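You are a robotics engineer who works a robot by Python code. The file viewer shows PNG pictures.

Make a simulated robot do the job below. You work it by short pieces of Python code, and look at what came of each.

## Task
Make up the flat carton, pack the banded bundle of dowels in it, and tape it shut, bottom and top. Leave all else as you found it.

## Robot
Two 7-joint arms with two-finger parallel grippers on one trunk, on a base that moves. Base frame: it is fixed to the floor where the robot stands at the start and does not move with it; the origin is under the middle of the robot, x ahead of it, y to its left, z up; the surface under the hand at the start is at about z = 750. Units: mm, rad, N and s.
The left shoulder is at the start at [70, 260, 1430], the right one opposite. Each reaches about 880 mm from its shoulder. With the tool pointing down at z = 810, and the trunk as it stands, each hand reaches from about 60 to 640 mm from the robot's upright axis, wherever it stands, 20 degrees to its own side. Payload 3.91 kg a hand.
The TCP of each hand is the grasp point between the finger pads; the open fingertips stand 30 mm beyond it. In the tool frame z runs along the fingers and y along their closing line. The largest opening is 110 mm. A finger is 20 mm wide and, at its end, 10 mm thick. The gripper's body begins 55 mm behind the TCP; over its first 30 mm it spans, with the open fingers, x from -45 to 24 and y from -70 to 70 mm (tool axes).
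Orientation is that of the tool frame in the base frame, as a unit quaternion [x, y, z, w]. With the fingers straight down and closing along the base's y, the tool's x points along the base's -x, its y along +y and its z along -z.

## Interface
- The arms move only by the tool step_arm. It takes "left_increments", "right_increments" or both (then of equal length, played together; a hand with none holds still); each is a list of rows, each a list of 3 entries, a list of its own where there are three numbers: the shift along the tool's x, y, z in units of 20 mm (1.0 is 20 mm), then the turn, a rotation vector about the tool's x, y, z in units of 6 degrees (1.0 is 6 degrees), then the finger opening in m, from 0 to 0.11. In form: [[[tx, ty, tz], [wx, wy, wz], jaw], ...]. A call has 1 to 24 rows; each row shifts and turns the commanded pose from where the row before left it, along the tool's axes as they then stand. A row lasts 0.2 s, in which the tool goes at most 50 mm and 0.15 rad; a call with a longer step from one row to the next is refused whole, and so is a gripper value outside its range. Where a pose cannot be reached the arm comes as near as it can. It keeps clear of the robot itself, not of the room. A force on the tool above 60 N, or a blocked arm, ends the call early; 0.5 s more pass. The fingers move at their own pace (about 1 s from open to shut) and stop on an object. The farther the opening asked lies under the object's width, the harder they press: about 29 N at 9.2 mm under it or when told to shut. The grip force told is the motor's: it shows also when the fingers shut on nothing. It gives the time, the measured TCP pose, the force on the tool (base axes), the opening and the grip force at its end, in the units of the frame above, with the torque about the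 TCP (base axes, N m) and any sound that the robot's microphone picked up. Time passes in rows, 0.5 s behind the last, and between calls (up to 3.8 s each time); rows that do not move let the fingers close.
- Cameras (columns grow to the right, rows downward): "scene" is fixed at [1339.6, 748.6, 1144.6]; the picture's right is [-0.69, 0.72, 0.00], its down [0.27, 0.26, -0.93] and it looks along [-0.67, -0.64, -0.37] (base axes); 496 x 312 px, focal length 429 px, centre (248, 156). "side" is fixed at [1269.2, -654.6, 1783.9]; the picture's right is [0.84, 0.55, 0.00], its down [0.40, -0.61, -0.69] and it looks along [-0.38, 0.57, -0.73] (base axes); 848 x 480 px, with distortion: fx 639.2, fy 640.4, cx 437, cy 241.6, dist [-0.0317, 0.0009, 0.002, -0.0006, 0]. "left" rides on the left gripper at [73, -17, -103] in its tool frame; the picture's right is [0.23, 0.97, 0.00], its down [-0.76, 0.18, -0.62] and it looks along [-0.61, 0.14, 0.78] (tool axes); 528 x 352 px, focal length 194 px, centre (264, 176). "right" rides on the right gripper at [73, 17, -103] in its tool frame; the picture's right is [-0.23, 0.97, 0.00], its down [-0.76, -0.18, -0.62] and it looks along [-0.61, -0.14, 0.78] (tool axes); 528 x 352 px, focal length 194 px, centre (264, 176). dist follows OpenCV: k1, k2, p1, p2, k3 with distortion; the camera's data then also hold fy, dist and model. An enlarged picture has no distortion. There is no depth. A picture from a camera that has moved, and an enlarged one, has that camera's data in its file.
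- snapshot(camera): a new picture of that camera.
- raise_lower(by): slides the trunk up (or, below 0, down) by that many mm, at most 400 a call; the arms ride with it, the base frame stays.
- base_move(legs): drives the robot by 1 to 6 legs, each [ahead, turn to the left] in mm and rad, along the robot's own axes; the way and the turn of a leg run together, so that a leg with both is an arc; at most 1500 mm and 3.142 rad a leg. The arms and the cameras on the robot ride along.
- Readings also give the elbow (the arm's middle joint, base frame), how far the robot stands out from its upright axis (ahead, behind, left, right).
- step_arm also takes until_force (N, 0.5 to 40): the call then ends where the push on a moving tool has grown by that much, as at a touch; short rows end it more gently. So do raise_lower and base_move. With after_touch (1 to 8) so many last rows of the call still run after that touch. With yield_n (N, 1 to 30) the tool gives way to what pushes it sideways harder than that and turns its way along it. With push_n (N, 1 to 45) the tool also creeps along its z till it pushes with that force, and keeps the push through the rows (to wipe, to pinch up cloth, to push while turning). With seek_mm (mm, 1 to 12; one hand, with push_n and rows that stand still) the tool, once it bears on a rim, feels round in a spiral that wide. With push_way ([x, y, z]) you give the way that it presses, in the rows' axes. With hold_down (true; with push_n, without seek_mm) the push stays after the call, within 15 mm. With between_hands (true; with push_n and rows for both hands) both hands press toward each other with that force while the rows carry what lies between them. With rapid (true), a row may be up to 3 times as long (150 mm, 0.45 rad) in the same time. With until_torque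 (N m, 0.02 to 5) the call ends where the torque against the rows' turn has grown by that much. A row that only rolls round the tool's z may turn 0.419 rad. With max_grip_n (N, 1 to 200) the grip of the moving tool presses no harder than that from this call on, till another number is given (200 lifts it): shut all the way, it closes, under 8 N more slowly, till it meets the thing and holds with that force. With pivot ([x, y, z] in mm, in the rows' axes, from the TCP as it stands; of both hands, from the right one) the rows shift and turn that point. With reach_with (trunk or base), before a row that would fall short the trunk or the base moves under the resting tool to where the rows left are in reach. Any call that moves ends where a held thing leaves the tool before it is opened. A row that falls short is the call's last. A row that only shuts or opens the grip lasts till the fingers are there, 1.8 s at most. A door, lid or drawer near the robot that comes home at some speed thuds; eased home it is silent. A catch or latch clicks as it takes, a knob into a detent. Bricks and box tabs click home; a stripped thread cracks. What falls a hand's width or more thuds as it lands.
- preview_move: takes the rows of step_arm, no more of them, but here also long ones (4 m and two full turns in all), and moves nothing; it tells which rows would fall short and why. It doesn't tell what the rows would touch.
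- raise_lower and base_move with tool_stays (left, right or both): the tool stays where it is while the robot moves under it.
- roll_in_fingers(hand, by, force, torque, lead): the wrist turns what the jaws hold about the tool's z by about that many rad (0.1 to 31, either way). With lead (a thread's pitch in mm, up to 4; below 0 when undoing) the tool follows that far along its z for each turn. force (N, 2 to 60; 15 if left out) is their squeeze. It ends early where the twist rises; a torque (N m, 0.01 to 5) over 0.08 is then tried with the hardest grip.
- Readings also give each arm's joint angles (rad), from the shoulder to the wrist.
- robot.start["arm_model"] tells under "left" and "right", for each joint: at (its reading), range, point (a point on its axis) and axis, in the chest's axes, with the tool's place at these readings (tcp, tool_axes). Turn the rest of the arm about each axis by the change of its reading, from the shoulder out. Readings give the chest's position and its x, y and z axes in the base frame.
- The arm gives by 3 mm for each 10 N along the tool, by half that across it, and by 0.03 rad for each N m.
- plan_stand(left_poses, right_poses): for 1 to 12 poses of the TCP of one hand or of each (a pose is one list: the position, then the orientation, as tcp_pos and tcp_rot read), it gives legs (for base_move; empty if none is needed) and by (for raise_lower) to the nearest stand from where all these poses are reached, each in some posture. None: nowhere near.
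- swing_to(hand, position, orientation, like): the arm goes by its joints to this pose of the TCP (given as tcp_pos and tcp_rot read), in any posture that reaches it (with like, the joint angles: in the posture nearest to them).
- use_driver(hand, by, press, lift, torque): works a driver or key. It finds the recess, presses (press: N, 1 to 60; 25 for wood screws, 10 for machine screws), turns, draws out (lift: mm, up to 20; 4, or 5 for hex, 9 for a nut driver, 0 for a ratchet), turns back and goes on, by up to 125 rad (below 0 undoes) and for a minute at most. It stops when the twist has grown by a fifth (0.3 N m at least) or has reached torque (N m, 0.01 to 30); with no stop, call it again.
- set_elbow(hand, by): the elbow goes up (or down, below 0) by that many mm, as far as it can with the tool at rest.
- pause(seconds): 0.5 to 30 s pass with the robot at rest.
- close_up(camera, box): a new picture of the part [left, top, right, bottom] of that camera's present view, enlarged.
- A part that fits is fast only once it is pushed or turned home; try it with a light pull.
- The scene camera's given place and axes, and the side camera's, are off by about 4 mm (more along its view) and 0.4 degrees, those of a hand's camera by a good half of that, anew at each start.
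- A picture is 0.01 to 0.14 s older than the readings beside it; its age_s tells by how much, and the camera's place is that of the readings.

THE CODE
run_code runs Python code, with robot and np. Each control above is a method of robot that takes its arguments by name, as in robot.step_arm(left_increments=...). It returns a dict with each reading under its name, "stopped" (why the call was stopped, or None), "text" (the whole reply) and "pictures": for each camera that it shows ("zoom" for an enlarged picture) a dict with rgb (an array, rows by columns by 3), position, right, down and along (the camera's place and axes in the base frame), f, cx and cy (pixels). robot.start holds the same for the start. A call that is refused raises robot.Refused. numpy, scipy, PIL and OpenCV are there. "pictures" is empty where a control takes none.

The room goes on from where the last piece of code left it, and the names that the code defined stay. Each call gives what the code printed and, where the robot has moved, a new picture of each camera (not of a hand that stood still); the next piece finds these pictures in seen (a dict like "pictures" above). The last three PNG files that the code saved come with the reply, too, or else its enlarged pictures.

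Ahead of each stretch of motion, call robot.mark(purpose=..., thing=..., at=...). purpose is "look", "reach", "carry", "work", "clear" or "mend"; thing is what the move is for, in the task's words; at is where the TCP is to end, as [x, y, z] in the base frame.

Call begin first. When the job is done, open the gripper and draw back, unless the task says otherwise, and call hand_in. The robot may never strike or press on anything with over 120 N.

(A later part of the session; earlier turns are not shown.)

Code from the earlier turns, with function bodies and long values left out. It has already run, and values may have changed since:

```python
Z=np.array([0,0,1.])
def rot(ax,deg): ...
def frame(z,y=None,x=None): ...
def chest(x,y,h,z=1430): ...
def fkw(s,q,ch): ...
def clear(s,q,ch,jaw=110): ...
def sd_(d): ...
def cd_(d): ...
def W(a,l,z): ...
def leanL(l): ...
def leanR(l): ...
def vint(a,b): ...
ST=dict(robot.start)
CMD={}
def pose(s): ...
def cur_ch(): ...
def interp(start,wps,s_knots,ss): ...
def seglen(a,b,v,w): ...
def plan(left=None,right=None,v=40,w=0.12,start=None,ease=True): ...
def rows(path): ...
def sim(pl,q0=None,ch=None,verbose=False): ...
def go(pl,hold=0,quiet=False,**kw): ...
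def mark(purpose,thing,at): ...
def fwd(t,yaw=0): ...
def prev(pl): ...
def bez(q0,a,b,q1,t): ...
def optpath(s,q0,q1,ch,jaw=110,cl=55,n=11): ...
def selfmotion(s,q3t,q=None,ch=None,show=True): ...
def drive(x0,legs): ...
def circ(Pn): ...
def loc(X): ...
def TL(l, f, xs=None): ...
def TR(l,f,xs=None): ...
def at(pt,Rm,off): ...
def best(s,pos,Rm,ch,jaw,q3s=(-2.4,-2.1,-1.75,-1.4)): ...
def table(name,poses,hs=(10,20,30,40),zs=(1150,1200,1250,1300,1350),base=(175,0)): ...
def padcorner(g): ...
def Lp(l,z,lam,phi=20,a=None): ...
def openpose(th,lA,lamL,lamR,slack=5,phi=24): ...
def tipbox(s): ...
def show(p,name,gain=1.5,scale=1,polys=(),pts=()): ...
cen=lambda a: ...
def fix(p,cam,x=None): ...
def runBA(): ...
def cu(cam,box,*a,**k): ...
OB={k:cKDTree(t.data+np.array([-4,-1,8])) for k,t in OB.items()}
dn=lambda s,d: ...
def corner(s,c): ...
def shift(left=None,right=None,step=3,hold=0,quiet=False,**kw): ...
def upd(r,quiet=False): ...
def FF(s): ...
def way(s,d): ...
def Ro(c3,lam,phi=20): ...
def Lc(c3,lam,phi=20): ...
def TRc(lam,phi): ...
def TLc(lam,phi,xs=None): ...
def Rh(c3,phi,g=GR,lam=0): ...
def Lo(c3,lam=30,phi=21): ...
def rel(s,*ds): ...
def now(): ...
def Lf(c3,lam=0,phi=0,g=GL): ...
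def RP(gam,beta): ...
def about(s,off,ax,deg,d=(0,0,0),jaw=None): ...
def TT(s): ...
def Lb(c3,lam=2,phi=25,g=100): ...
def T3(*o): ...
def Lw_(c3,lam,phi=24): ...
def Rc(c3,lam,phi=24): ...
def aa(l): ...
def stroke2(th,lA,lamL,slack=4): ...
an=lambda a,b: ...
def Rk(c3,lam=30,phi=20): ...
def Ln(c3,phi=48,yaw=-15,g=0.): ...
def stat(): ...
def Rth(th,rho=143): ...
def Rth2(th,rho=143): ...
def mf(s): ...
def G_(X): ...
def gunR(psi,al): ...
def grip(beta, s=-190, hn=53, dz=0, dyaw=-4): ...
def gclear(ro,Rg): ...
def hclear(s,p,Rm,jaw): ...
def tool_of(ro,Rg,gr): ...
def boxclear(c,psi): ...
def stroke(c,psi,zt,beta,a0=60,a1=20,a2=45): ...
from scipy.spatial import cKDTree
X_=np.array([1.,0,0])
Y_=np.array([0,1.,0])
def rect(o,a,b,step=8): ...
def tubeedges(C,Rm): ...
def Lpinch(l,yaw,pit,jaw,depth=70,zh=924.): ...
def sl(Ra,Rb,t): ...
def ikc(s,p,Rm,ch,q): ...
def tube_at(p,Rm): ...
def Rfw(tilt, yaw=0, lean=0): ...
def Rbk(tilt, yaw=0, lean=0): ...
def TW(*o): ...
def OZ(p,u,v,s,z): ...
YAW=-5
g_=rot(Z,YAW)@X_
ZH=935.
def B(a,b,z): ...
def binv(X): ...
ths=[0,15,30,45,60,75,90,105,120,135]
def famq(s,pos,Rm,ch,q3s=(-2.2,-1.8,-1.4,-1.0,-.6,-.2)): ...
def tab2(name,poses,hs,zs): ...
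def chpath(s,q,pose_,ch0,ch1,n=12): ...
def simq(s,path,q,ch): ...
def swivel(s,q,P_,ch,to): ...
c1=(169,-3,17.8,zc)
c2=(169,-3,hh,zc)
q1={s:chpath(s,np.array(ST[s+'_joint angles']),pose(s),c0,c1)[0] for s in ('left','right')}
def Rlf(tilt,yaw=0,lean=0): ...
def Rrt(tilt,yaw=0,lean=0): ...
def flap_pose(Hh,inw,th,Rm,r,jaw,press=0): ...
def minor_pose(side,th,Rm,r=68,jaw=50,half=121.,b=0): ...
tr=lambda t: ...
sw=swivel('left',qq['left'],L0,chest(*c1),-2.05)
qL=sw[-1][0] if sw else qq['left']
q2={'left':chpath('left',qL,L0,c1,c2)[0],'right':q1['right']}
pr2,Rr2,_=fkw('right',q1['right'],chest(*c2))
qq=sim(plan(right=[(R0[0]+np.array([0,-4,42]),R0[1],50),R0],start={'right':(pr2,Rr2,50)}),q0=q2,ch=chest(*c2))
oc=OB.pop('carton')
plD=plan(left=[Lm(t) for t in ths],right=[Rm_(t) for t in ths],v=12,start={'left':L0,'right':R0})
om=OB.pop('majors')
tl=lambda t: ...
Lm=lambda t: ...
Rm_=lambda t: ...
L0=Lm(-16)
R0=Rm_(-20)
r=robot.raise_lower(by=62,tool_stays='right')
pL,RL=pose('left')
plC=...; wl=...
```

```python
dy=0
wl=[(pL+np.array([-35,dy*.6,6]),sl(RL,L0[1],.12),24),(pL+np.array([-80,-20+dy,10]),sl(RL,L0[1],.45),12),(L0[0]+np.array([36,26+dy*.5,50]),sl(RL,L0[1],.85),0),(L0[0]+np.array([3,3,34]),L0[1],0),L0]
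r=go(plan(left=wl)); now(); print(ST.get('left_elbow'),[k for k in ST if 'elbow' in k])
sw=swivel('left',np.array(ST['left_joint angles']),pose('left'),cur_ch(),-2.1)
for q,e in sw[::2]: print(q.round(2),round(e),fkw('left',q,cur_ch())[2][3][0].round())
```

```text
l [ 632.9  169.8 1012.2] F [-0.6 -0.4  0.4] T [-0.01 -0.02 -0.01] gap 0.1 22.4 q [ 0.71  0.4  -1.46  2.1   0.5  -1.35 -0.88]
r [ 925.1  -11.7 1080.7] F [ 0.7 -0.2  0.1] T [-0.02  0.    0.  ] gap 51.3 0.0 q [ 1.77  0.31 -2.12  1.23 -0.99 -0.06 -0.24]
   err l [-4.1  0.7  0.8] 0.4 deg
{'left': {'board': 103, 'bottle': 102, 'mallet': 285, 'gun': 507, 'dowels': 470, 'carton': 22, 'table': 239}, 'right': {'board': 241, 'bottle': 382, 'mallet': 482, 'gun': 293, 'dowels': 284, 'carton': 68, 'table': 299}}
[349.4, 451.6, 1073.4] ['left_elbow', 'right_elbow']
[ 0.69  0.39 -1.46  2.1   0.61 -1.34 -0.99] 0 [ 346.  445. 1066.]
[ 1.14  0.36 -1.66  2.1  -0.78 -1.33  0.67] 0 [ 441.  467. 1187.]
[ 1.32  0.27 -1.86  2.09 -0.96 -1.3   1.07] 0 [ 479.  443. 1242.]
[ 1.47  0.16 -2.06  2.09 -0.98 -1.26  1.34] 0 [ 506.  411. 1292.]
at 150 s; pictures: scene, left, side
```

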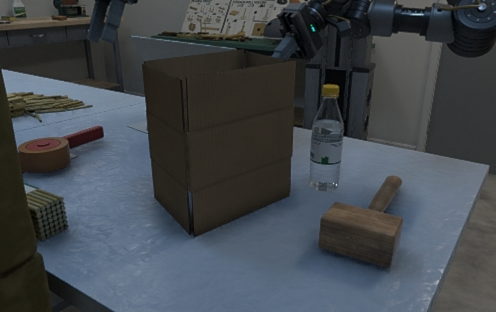

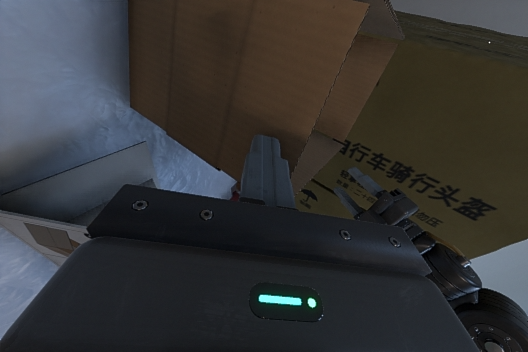

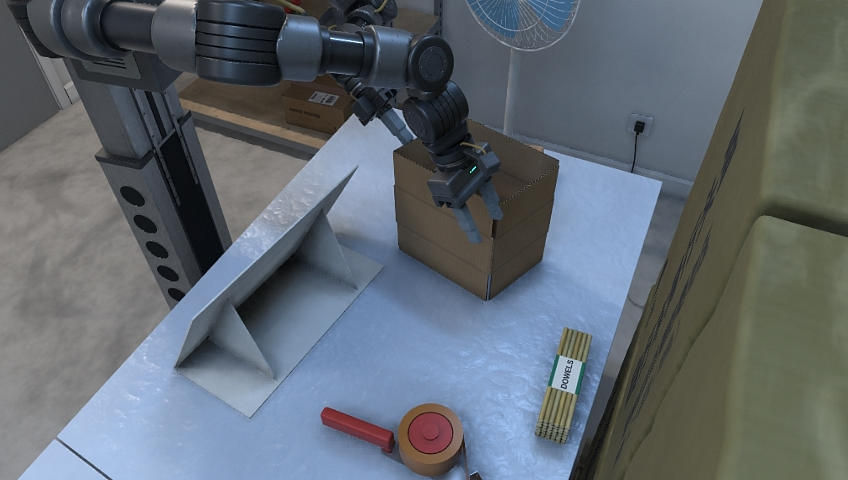

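```python
r=robot.set_elbow(hand='left',by=190); upd(r)
if ST['left_joint angles'][2]<-1.75:
    mark('reach','carton short flaps',R0[0])
    r=robot.base_move(legs=[[0,np.radians(11)]],tool_stays='left'); upd(r)
c_,C_=cur_ch(); print(c_,np.degrees(np.arctan2(C_[1,0],C_[0,0]))); now()
plR=plan(right=[(R0[0]+np.array([2,-2,46]),R0[1],50),(R0[0]+np.array([6,0,0]),R0[1],50)]); qq=sim(plR,verbose=True); qq['left']=ST['left_joint angles']
oc=OB.pop('carton'); OB['majors']=om
plD=plan(left=[Lm(t) for t in ths],right=[Rm_(t) for t in ths],v=12,start={'left':L0,'right':R0}); qD=sim(plD,q0=qq,verbose=True)
OB['carton']=oc; OB.pop('majors')
```

```text
l [ 632.5  169.3 1012.7] F [ 1.1 -0.2  1. ] T [ 0.01  0.03 -0.02] gap 0.1 22.4 q [ 1.4   0.22 -1.95  2.09 -0.96 -1.28  1.19]
r [ 925.2  -12.  1080.6] F [ 0.4 -0.4 -0.9] T [ 0.01  0.04 -0.06] gap 51.3 0.0 q [ 1.77  0.31 -2.12  1.23 -0.99 -0.06 -0.24]
l [ 631.7  173.8 1013.6] F [-0.8 -0.3 -1.1] T [ 0.    0.04 -0.04] gap 0.1 22.4 q [ 1.49  0.04 -2.09  1.94 -0.56 -1.12  0.9 ]
r [ 910.4  138.7 1079.1] F [ 0.5 -0.9  0.1] T [0.04 0.03 0.03] gap 51.3 0.0 q [ 1.76  0.31 -2.11  1.22 -1.   -0.07 -0.24]
[ 169.8   -1.2 1343.1] 28.91270188461621
{'left': {'board': 107, 'bottle': 99, 'mallet': 284, 'gun': 511, 'dowels': 472, 'carton': 25, 'table': 240}, 'right': {'board': 245, 'bottle': 293, 'mallet': 362, 'gun': 394, 'dowels': 287, 'carton': 31, 'table': 298}}
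    [ 922.  143. 1078.] [ 1.75  0.27 -2.12  1.12 -1.02 -0.04 -0.24] 0 {'board': 255, 'bottle': 295, 'mallet': 362, 'gun': 394, 'dowels': 281, 'carton': 30, 'table': 296}
    [ 939.  150. 1072.] [ 1.71  0.17 -2.15  0.91 -1.06  0.03 -0.24] 0 {'board': 271, 'bottle': 298, 'mallet': 359, 'gun': 394, 'dowels': 271, 'carton': 27, 'table': 291}
    [ 948.  154. 1062.] [ 1.65  0.07 -2.19  0.7  -1.09  0.09 -0.24] 0 {'board': 279, 'bottle': 296, 'mallet': 354, 'gun': 390, 'dowels': 261, 'carton': 24, 'table': 282}
    [ 952.  156. 1033.] [ 1.59  0.04 -2.22  0.61 -1.05  0.11 -0.26] 0 {'board': 260, 'bottle': 286, 'mallet': 336, 'gun': 374, 'dowels': 235, 'carton': 13, 'table': 253}
    [ 952.  156. 1017.] [ 1.55  0.02 -2.22  0.55 -1.03  0.11 -0.29] 0 {'board': 244, 'bottle': 281, 'mallet': 327, 'gun': 366, 'dowels': 221, 'carton': 4, 'table': 236}
sim right 5 rows err 0 margin 0.35 {'board': 244, 'bottle': 281, 'mallet': 327, 'gun': 366, 'dowels': 221, 'carton': 4, 'table': 236} end [ 1.55  0.02 -2.22  0.55 -1.03  0.11 -0.29]
   arm-arm 199
    [ 643.  168. 1013.] [ 1.5   0.02 -2.08  1.9  -0.55 -1.08  0.89] 0 {'board': 99, 'bottle': 97, 'mallet': 284, 'gun': 501, 'dowels': 462, 'majors': 59, 'table': 239}
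    [ 655.  167. 1016.] [ 1.5   0.01 -2.05  1.86 -0.6  -1.02  0.9 ] 0 {'board': 95, 'bottle': 95, 'mallet': 288, 'gun': 495, 'dowels': 453, 'majors': 55, 'table': 241}
    [ 667.  167. 1016.] [ 1.51 -0.   -2.03  1.81 -0.63 -0.94  0.9 ] 0 {'board': 92, 'bottle': 92, 'mallet': 291, 'gun': 488, 'dowels': 442, 'majors': 54, 'table': 240}
    [ 679.  166. 1015.] [ 1.52 -0.01 -2.    1.75 -0.67 -0.84  0.9 ] 0 {'board': 90, 'bottle': 92, 'mallet': 294, 'gun': 480, 'dowels': 431, 'majors': 53, 'table': 239}
    [ 690.  165. 1012.] [ 1.52 -0.03 -1.99  1.68 -0.68 -0.75  0.89] 0 {'board': 90, 'bottle': 89, 'mallet': 295, 'gun': 472, 'dowels': 420, 'majors': 52, 'table': 235}
    [ 701.  165. 1007.] [ 1.52 -0.05 -1.98  1.61 -0.7  -0.67  0.87] 0 {'board': 90, 'bottle': 87, 'mallet': 292, 'gun': 464, 'dowels': 408, 'majors': 46, 'table': 230}
    [ 711.  164. 1001.] [ 1.51 -0.07 -1.97  1.54 -0.71 -0.58  0.85] 0 {'board': 91, 'bottle': 84, 'mallet': 288, 'gun': 456, 'dowels': 397, 'majors': 38, 'table': 223}
    [719. 164. 994.] [ 1.5  -0.09 -1.97  1.46 -0.72 -0.5   0.83] 0 {'board': 92, 'bottle': 81, 'mallet': 283, 'gun': 449, 'dowels': 387, 'majors': 32, 'table': 215}
    [725. 163. 986.] [ 1.5  -0.11 -1.97  1.39 -0.74 -0.42  0.81] 0 {'board': 95, 'bottle': 79, 'mallet': 278, 'gun': 443, 'dowels': 379, 'majors': 28, 'table': 207}
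    [730. 163. 978.] [ 1.49 -0.13 -1.97  1.32 -0.75 -0.34  0.78] 0 {'board': 97, 'bottle': 77, 'mallet': 274, 'gun': 438, 'dowels': 372, 'majors': 26, 'table': 199}
    [734. 163. 970.] [ 1.47 -0.16 -1.97  1.24 -0.77 -0.27  0.76] 0 {'board': 100, 'bottle': 74, 'mallet': 269, 'gun': 433, 'dowels': 366, 'majors': 19, 'table': 190}
    [736. 163. 961.] [ 1.46 -0.18 -1.98  1.18 -0.77 -0.23  0.74] 0 {'board': 101, 'bottle': 70, 'mallet': 265, 'gun': 429, 'dowels': 361, 'majors': 11, 'table': 180}
    [737. 163. 950.] [ 1.44 -0.2  -1.99  1.13 -0.78 -0.2   0.73] 0 {'board': 101, 'bottle': 64, 'mallet': 260, 'gun': 426, 'dowels': 357, 'majors': 4, 'table': 170}
    [735. 163. 938.] [ 1.42 -0.22 -2.    1.08 -0.78 -0.16  0.71] 0 {'board': 102, 'bottle': 57, 'mallet': 252, 'gun': 423, 'dowels': 355, 'majors': -1, 'table': 157}
    [733. 163. 929.] [ 1.41 -0.23 -2.01  1.05 -0.79 -0.14  0.7 ] 0 {'board': 102, 'bottle': 51, 'mallet': 246, 'gun': 422, 'dowels': 355, 'majors': -1, 'table': 148}
    [731. 163. 924.] [ 1.4  -0.23 -2.01  1.04 -0.79 -0.14  0.7 ] 0 {'board': 102, 'bottle': 47, 'mallet': 243, 'gun': 423, 'dowels': 356, 'majors': 0, 'table': 144}
sim left 16 rows err 0 margin 0.17 {'board': 90, 'bottle': 47, 'mallet': 243, 'gun': 422, 'dowels': 355, 'majors': -1, 'table': 144} end [ 1.4  -0.23 -2.01  1.04 -0.79 -0.14  0.7 ]
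    [ 940.  157. 1020.] [ 1.58  0.06 -2.17  0.68 -1.06  0.04 -0.24] 0 {'board': 258, 'bottle': 272, 'mallet': 324, 'gun': 369, 'dowels': 231, 'majors': 37, 'table': 240}
    [ 930.  158. 1025.] [ 1.6   0.09 -2.15  0.78 -1.08 -0.01 -0.19] 0 {'board': 254, 'bottle': 264, 'mallet': 323, 'gun': 374, 'dowels': 241, 'majors': 36, 'table': 245}
    [ 919.  158. 1028.] [ 1.62  0.1  -2.13  0.85 -1.1  -0.04 -0.15] 0 {'board': 247, 'bottle': 257, 'mallet': 321, 'gun': 378, 'dowels': 249, 'majors': 37, 'table': 248}
    [ 908.  159. 1029.] [ 1.63  0.12 -2.11  0.91 -1.12 -0.06 -0.12] 0 {'board': 238, 'bottle': 249, 'mallet': 317, 'gun': 381, 'dowels': 257, 'majors': 37, 'table': 249}
    [ 897.  160. 1027.] [ 1.63  0.13 -2.1   0.97 -1.13 -0.08 -0.08] 0 {'board': 229, 'bottle': 239, 'mallet': 312, 'gun': 383, 'dowels': 262, 'majors': 37, 'table': 247}
    [ 887.  161. 1022.] [ 1.63  0.13 -2.09  1.01 -1.14 -0.1  -0.05] 0 {'board': 220, 'bottle': 229, 'mallet': 305, 'gun': 382, 'dowels': 265, 'majors': 36, 'table': 241}
    [ 878.  162. 1014.] [ 1.62  0.14 -2.08  1.03 -1.14 -0.12 -0.03] 0 {'board': 210, 'bottle': 219, 'mallet': 297, 'gun': 381, 'dowels': 266, 'majors': 36, 'table': 233}
    [ 871.  163. 1004.] [ 1.6   0.14 -2.08  1.05 -1.13 -0.13 -0.01] 0 {'board': 202, 'bottle': 210, 'mallet': 288, 'gun': 378, 'dowels': 265, 'majors': 36, 'table': 224}
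    [865. 163. 993.] [ 1.58  0.13 -2.08  1.06 -1.12 -0.14 -0.  ] 0 {'board': 194, 'bottle': 201, 'mallet': 280, 'gun': 375, 'dowels': 263, 'majors': 29, 'table': 213}
    [862. 163. 982.] [ 1.56  0.13 -2.09  1.05 -1.11 -0.15  0.  ] 0 {'board': 189, 'bottle': 195, 'mallet': 273, 'gun': 371, 'dowels': 259, 'majors': 22, 'table': 201}
    [860. 164. 970.] [ 1.54  0.12 -2.09  1.03 -1.1  -0.15 -0.01] 0 {'board': 186, 'bottle': 191, 'mallet': 266, 'gun': 367, 'dowels': 254, 'majors': 15, 'table': 189}
    [861. 163. 958.] [ 1.52  0.11 -2.1   0.99 -1.08 -0.14 -0.03] 0 {'board': 186, 'bottle': 189, 'mallet': 260, 'gun': 362, 'dowels': 247, 'majors': 12, 'table': 177}
    [864. 163. 946.] [ 1.5   0.1  -2.11  0.94 -1.05 -0.11 -0.05] 0 {'board': 185, 'bottle': 190, 'mallet': 256, 'gun': 357, 'dowels': 240, 'majors': 11, 'table': 166}
    [869. 163. 936.] [ 1.47  0.09 -2.12  0.88 -1.03 -0.08 -0.09] 0 {'board': 186, 'bottle': 193, 'mallet': 253, 'gun': 352, 'dowels': 231, 'majors': 11, 'table': 155}
    [872. 163. 929.] [ 1.45  0.07 -2.13  0.82 -1.02 -0.05 -0.12] 0 {'board': 187, 'bottle': 197, 'mallet': 252, 'gun': 349, 'dowels': 225, 'majors': 11, 'table': 148}
    [875. 162. 926.] [ 1.45  0.07 -2.13  0.79 -1.01 -0.04 -0.13] 0 {'board': 189, 'bottle': 198, 'mallet': 252, 'gun': 347, 'dowels': 222, 'majors': 11, 'table': 145}
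sim right 16 rows err 0 margin 0.33 {'board': 185, 'bottle': 189, 'mallet': 252, 'gun': 347, 'dowels': 222, 'majors': 11, 'table': 145} end [ 1.45  0.07 -2.13  0.79 -1.01 -0.04 -0.13]
   arm-arm 18
at 155 s; pictures: scene, right, left, side
```

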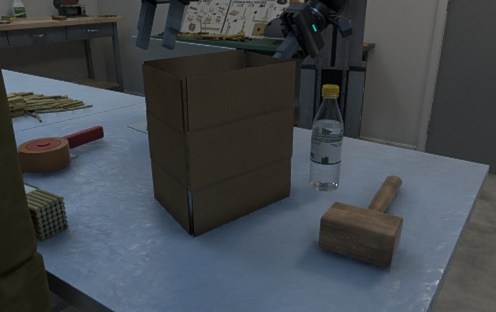

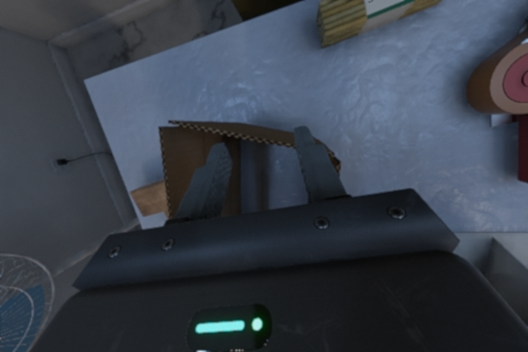

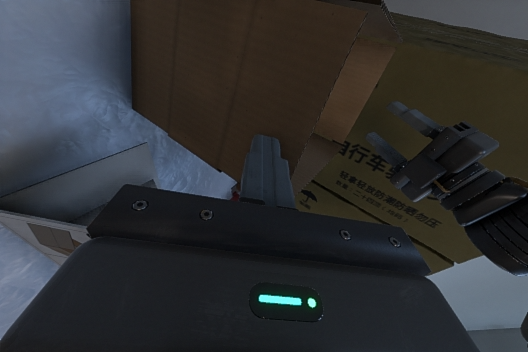

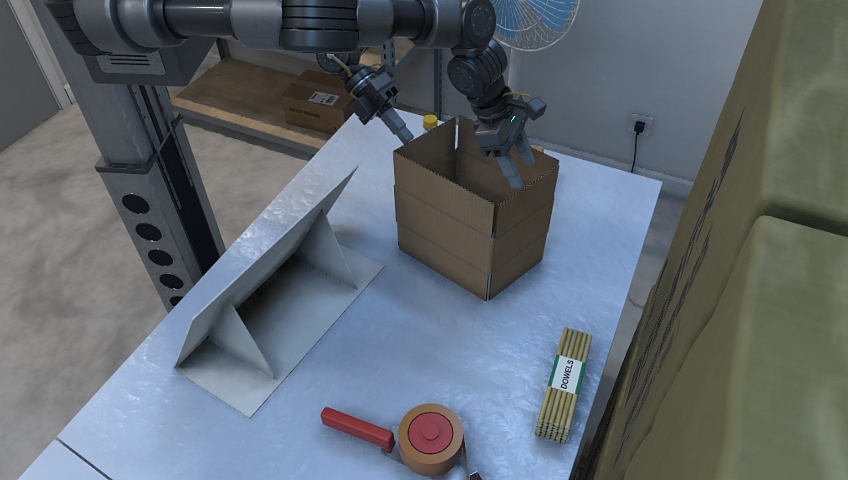

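```python
Lm=lambda t: minor_pose(-1,t,Rlf(tl(t),YAW,-np.interp(t,[0,90],[0,2])),jaw=0,b=-22,r=70)
plR=plan(right=[(R0[0]+np.array([2,-2,46]),R0[1],50),(R0[0]+np.array([6,0,8]),R0[1],50)])
r=go(plR)
mark('work','carton short flaps',Rm_(90)[0])
tt=[0,15,30,45,55]
plD=plan(left=[Lm(t) for t in tt],right=[Rm_(t-d) for t,d in zip(tt,[7,5,2,0,0])],v=10)
r=go(plD,hold=2)
pa=cu('side',[340,90,620,320],'a.png',0,1.3,1.5); pb=cu('scene',[100,20,380,260],'b.png',0,1.7,2.5)
```

```text
l [ 631.9  173.5 1013.8] F [ 0.8  0.  -0.4] T [-0.01 -0.04 -0.02] gap 0.1 22.7 q [ 1.49  0.04 -2.09  1.94 -0.56 -1.12  0.9 ]
r [ 954.   155.2 1024.9] F [ 0.   0.  -0.4] T [-0.01  0.    0.02] gap 51.3 0.1 q [ 1.56  0.01 -2.23  0.54 -1.04  0.13 -0.29]
   err r [ 1.8 -0.9  0.4] 0.2 deg
l [716.  158.9 997. ] F [-2.   0.4  3.3] T [0.   0.   0.04] gap 0.1 22.3 q [ 1.5  -0.11 -1.95  1.47 -0.77 -0.55  0.86]
r [ 871.7  163.1 1010.2] F [2.9 0.4 2.5] T [-0.02 -0.05  0.02] gap 51.3 0.0 q [ 1.61  0.13 -2.08  1.04 -1.14 -0.13 -0.02]
  | left_mean force: [-2.37, 0.57, 2.65] / right_mean force: [1.55, -0.26, 2.97]
   err l [-1.2 -1.8  2. ] 0.3 deg
   err r [-1.1  0.6  3.5] 0.3 deg
at 159 s; pictures: scene, right, left, side, a.png, b.png
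```

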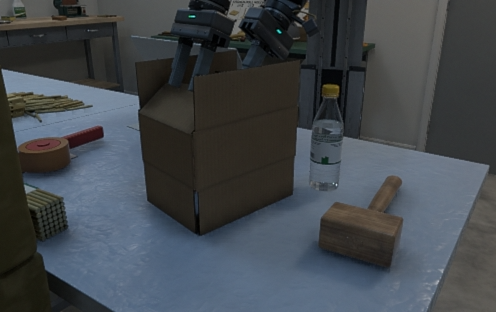

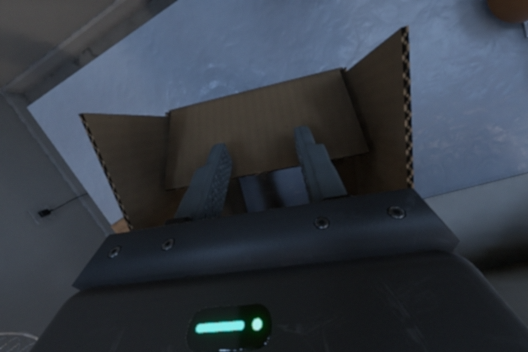

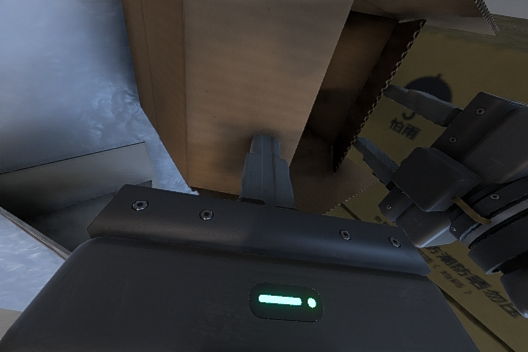

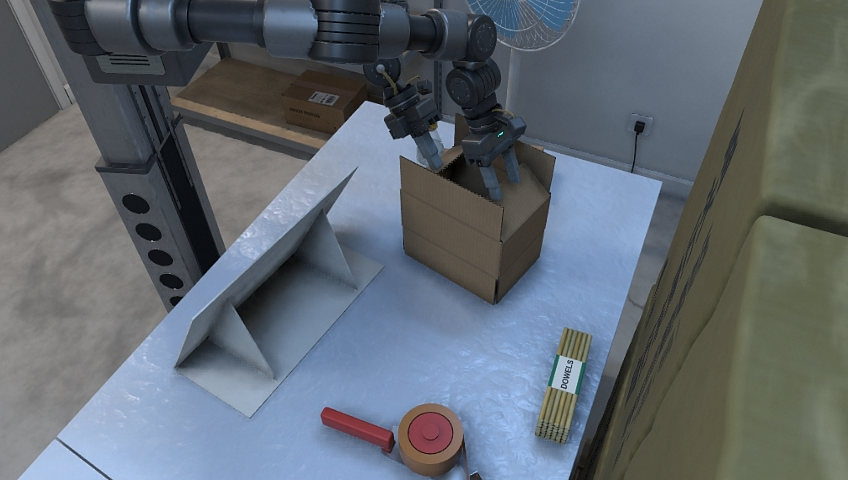

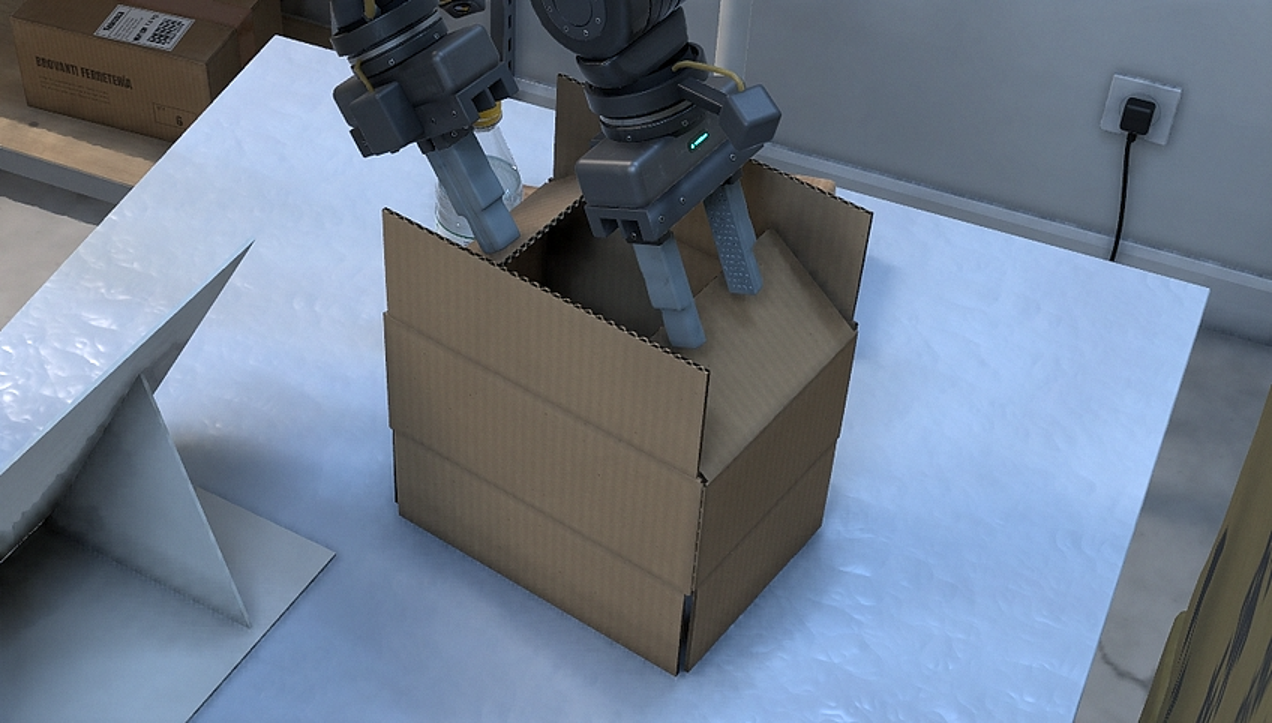

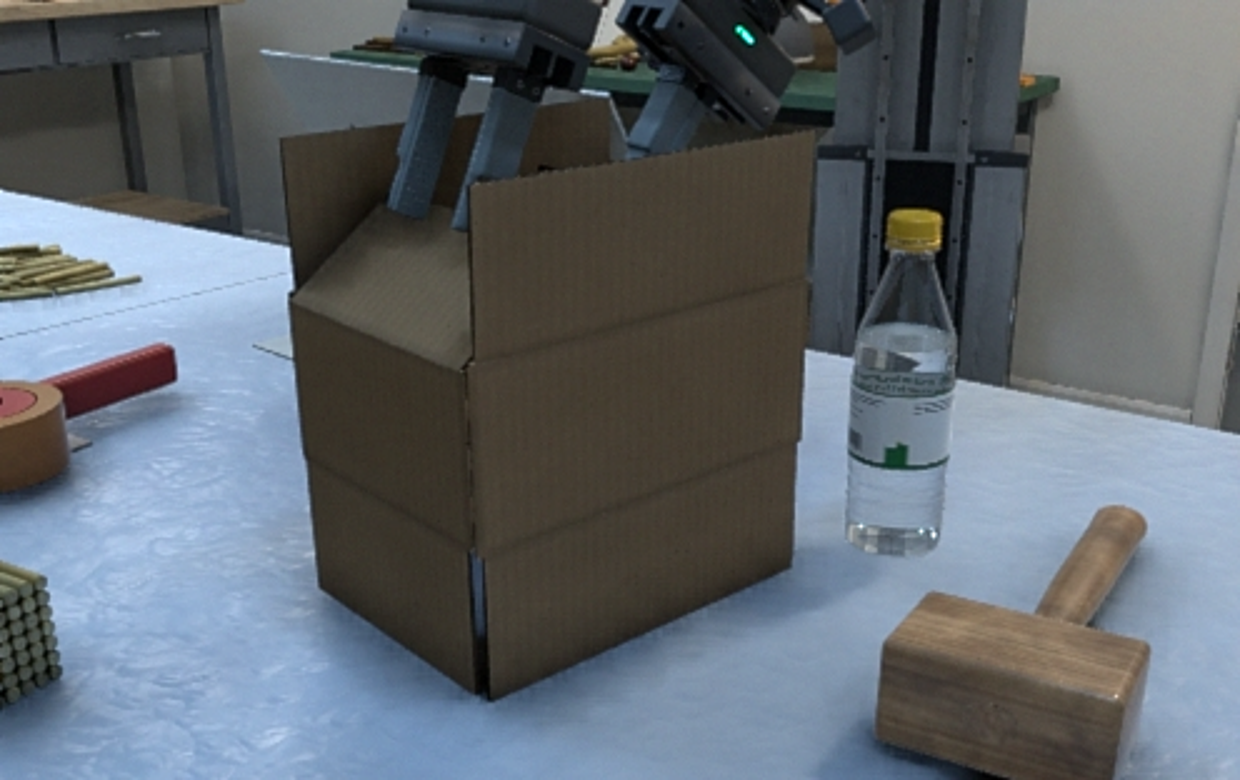

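```python
cs=[OZ(pa,399,515,1.5,750),OZ(pa,677,675,1.5,750),OZ(pb,491,700,2.5,750),OZ(pb,791,566,2.5,750)]
def boxfit(cs):
    cs=np.array(cs); c=cs.mean(0); a=(cs[1]-cs[0]+cs[2]-cs[3])/2; b=(cs[3]-cs[0]+cs[2]-cs[1])/2
    print('centre',c.round(1),'long %.1f at %.1f'%(np.linalg.norm(a),np.degrees(np.arctan2(a[1],a[0]))),'short %.1f at %.1f'%(np.linalg.norm(b),np.degrees(np.arctan2(b[1],b[0]))-90)); return c
c=boxfit(cs)
def cont(**w): return {s:CMD[s] for s in w}
tt=[70,85,100,112]
plD=plan(left=[Lm(t) for t in tt],right=[Rm_(t) for t in tt],v=6,start={s:CMD[s] for s in CMD})
r=go(plD,hold=3,until_force=9)
pa=cu('side',[340,90,620,320],'a.png',0,1.3,1.5); pb=cu('scene',[100,20,380,260],'b.png',0,1.7,2.5)
```

```text
centre [812.1 173.6 750. ] long 235.0 at -3.9 short 172.3 at -4.2
l [737.7 159.3 947.8] F [-1.5  0.5  3.6] T [-0.01  0.04 -0.02] gap 0.1 23.1 q [ 1.42 -0.23 -1.96  1.09 -0.84 -0.24  0.73]
r [862.6 165.  945.3] F [ 0.3 -0.8  1.8] T [-0.01  0.03 -0.02] gap 50.8 0.0 q [ 1.49  0.1  -2.1   0.92 -1.06 -0.11 -0.07]
  | left_mean force: [-1.72, 0.95, 4.27] / right_mean force: [-0.76, -1.1, 2.63]
   err l [ 1.2 -0.1  0.8] 0.2 deg
   err r [-2.7  1.9  2.3] 0.2 deg
at 162 s; pictures: scene, right, left, side, a.png, b.png
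```

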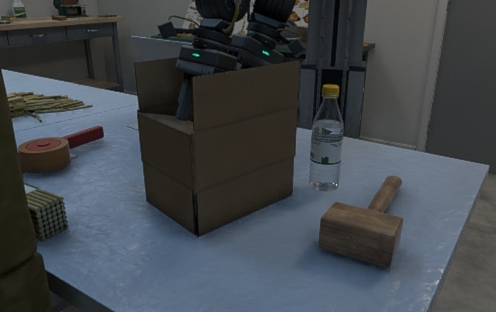

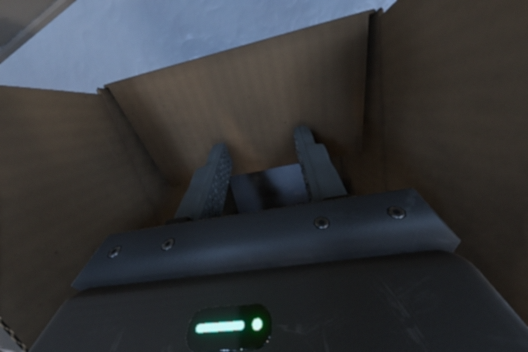

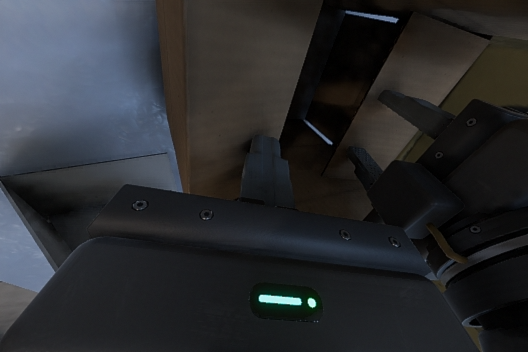

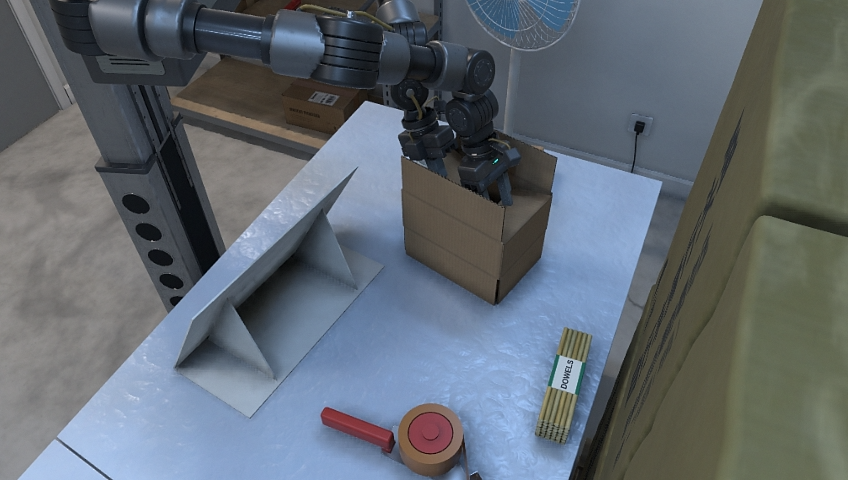

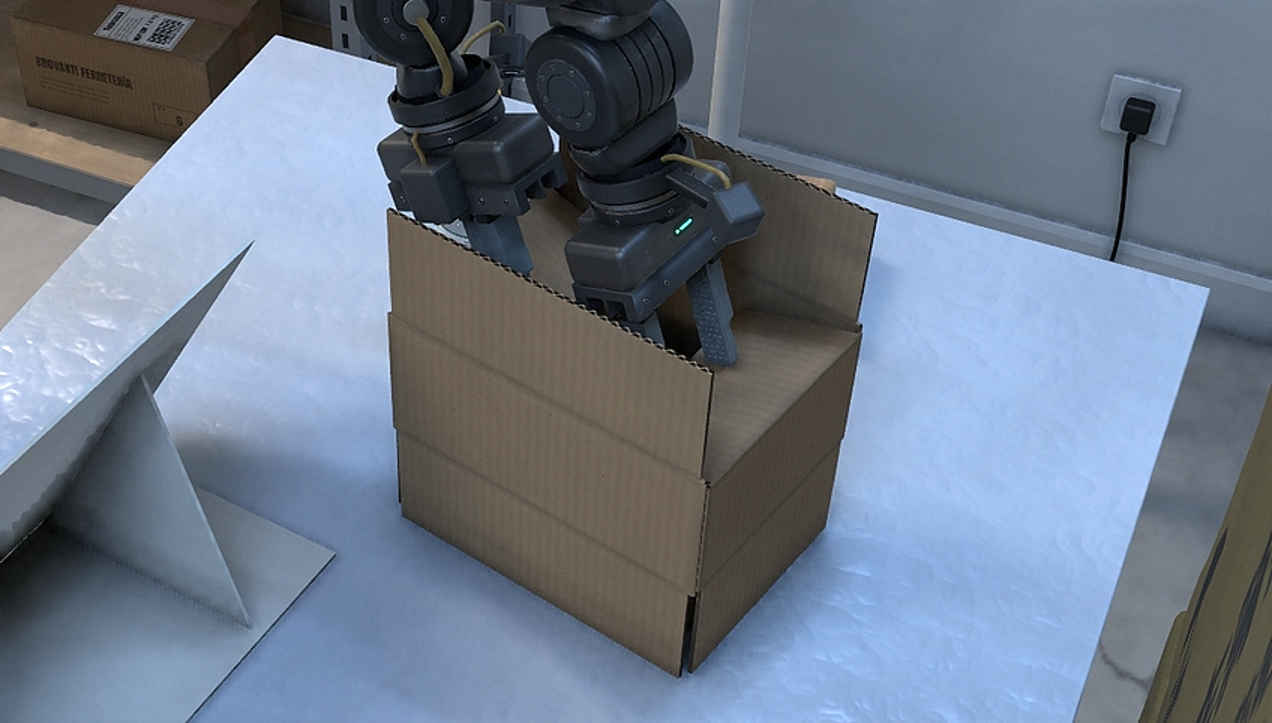

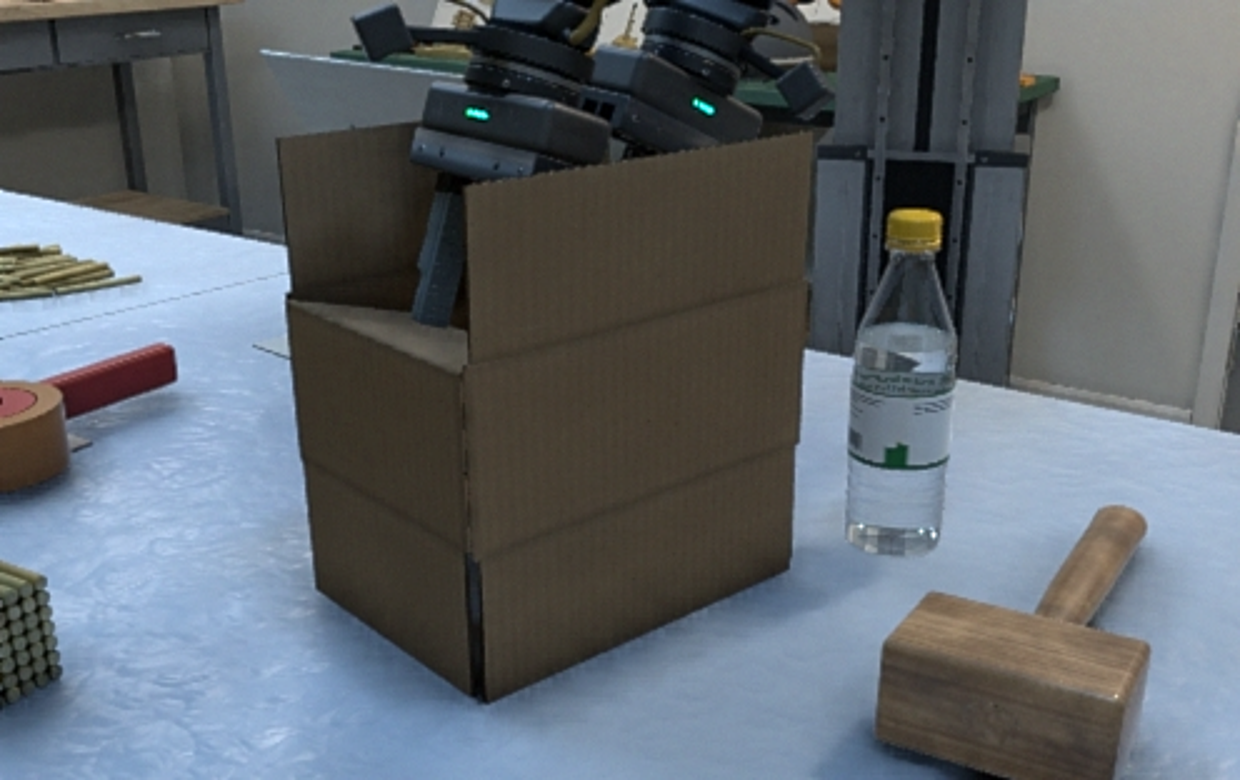

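```python
plD=plan(left=[Lm(92)],right=[Rm_(94)],v=8,start={s:CMD[s] for s in CMD})
r=go(plD,hold=4)
pa=cu('side',[380,110,580,260],'a.png',0,1.3,1.5)
```

```text
l [735.1 160.6 966.2] F [ 0.6 -1.3  2.5] T [-0.02 -0.04 -0.01] gap 0.1 22.4 q [ 1.45 -0.19 -1.94  1.2  -0.84 -0.31  0.76]
r [859.6 165.7 966. ] F [-0.5  0.4  1.9] T [ 0.04  0.01 -0.02] gap 51.1 0.3 q [ 1.54  0.11 -2.12  1.01 -1.08 -0.12 -0.  ]
  | left_mean force: [0.23, -0.67, 2.01] / right_mean force: [0.08, 0.02, 1.61]
   err l [0.3 1.1 0. ] 0.2 deg
   err r [-0.9  2.1  2.7] 0.3 deg
at 164 s; pictures: scene, right, left, side, a.png
```

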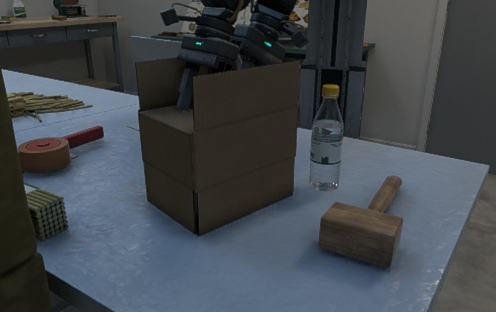

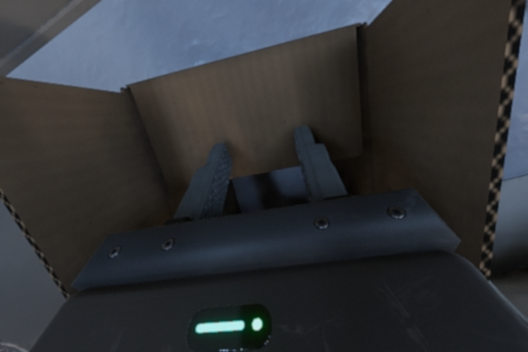

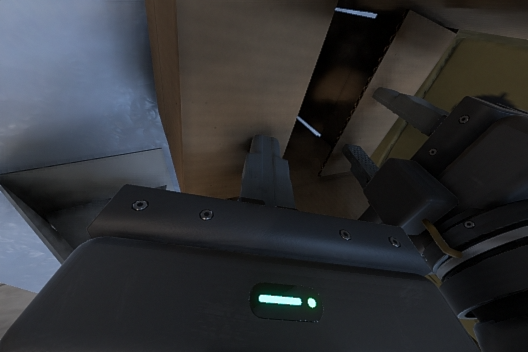

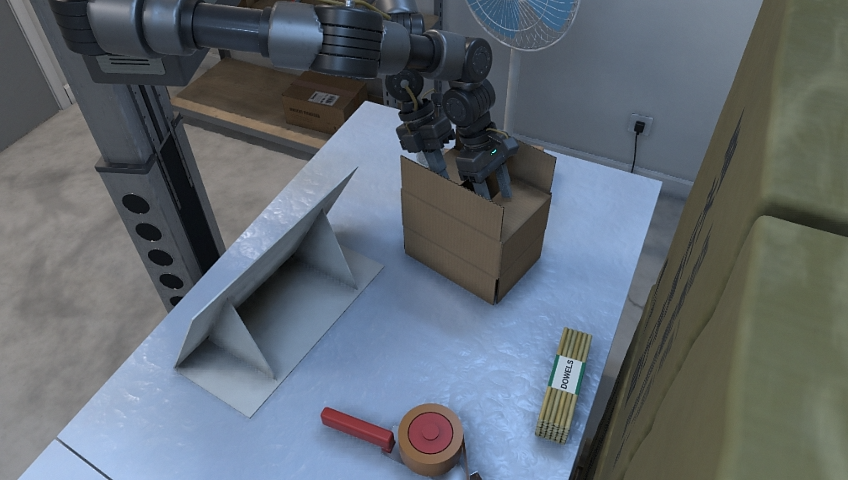

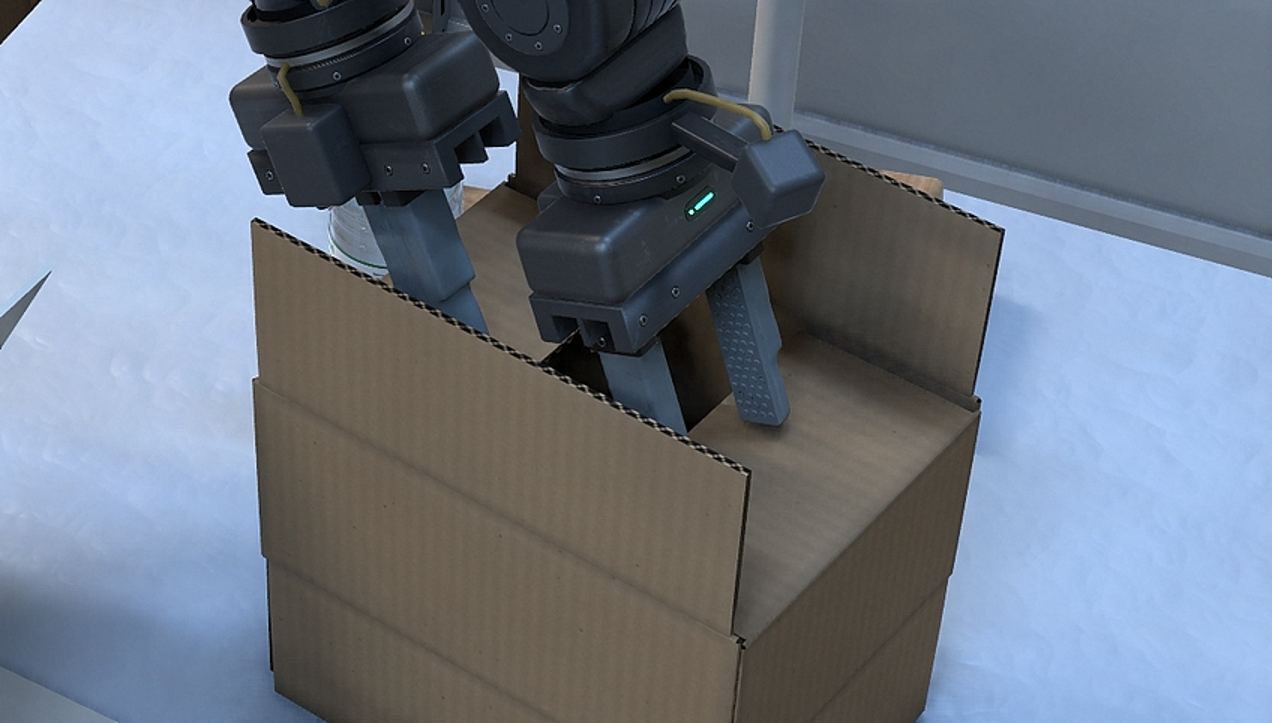

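```python
CB=np.array([812.5,174,0])
tt=[105,120,132]
plD=plan(left=[Lm(t) for t in tt],right=[Rm_(t+2) for t in tt],v=8,start={s:CMD[s] for s in CMD})
oc=OB.pop('carton'); OB['majors']=om; sim(plD); OB.pop('majors')
r=go(plD,hold=4,until_force=10)
pa=cu('side',[380,110,580,260],'a.png',0,1.3,1.5); pb=cu('scene',[100,20,380,260],'b.png',0,1.7,2.5)
```

```text
sim left 7 rows err 0 margin 0.14 {'board': 95, 'bottle': 56, 'mallet': 252, 'gun': 419, 'dowels': 352, 'majors': 6, 'table': 146} end [ 1.39 -0.26 -1.98  1.01 -0.85 -0.19  0.69]
sim right 7 rows err 0 margin 0.40 {'board': 187, 'bottle': 190, 'mallet': 253, 'gun': 347, 'dowels': 221, 'majors': 11, 'table': 146} end [ 1.45  0.05 -2.16  0.78 -1.   -0.01 -0.13]
   arm-arm 18
l [732.8 159.7 930.2] F [-0.7  0.1  4.1] T [0.02 0.   0.02] gap 0.1 22.5 q [ 1.4  -0.26 -2.    1.02 -0.84 -0.19  0.71]
r [876.4 161.7 929.6] F [-1.1  0.1  3.2] T [-0.04 -0.03  0.  ] gap 50.8 0.1 q [ 1.46  0.06 -2.16  0.79 -1.01 -0.02 -0.12]
  | left_mean force: [-0.1, 0.02, 4.05] / right_mean force: [-1.39, -0.17, 3.13]
   err l [-1.5 -0.1  3.3] 0.2 deg
   err r [-0.2 -0.7  3.1] 0.3 deg
at 167 s; pictures: scene, right, left, side, a.png, b.png
```

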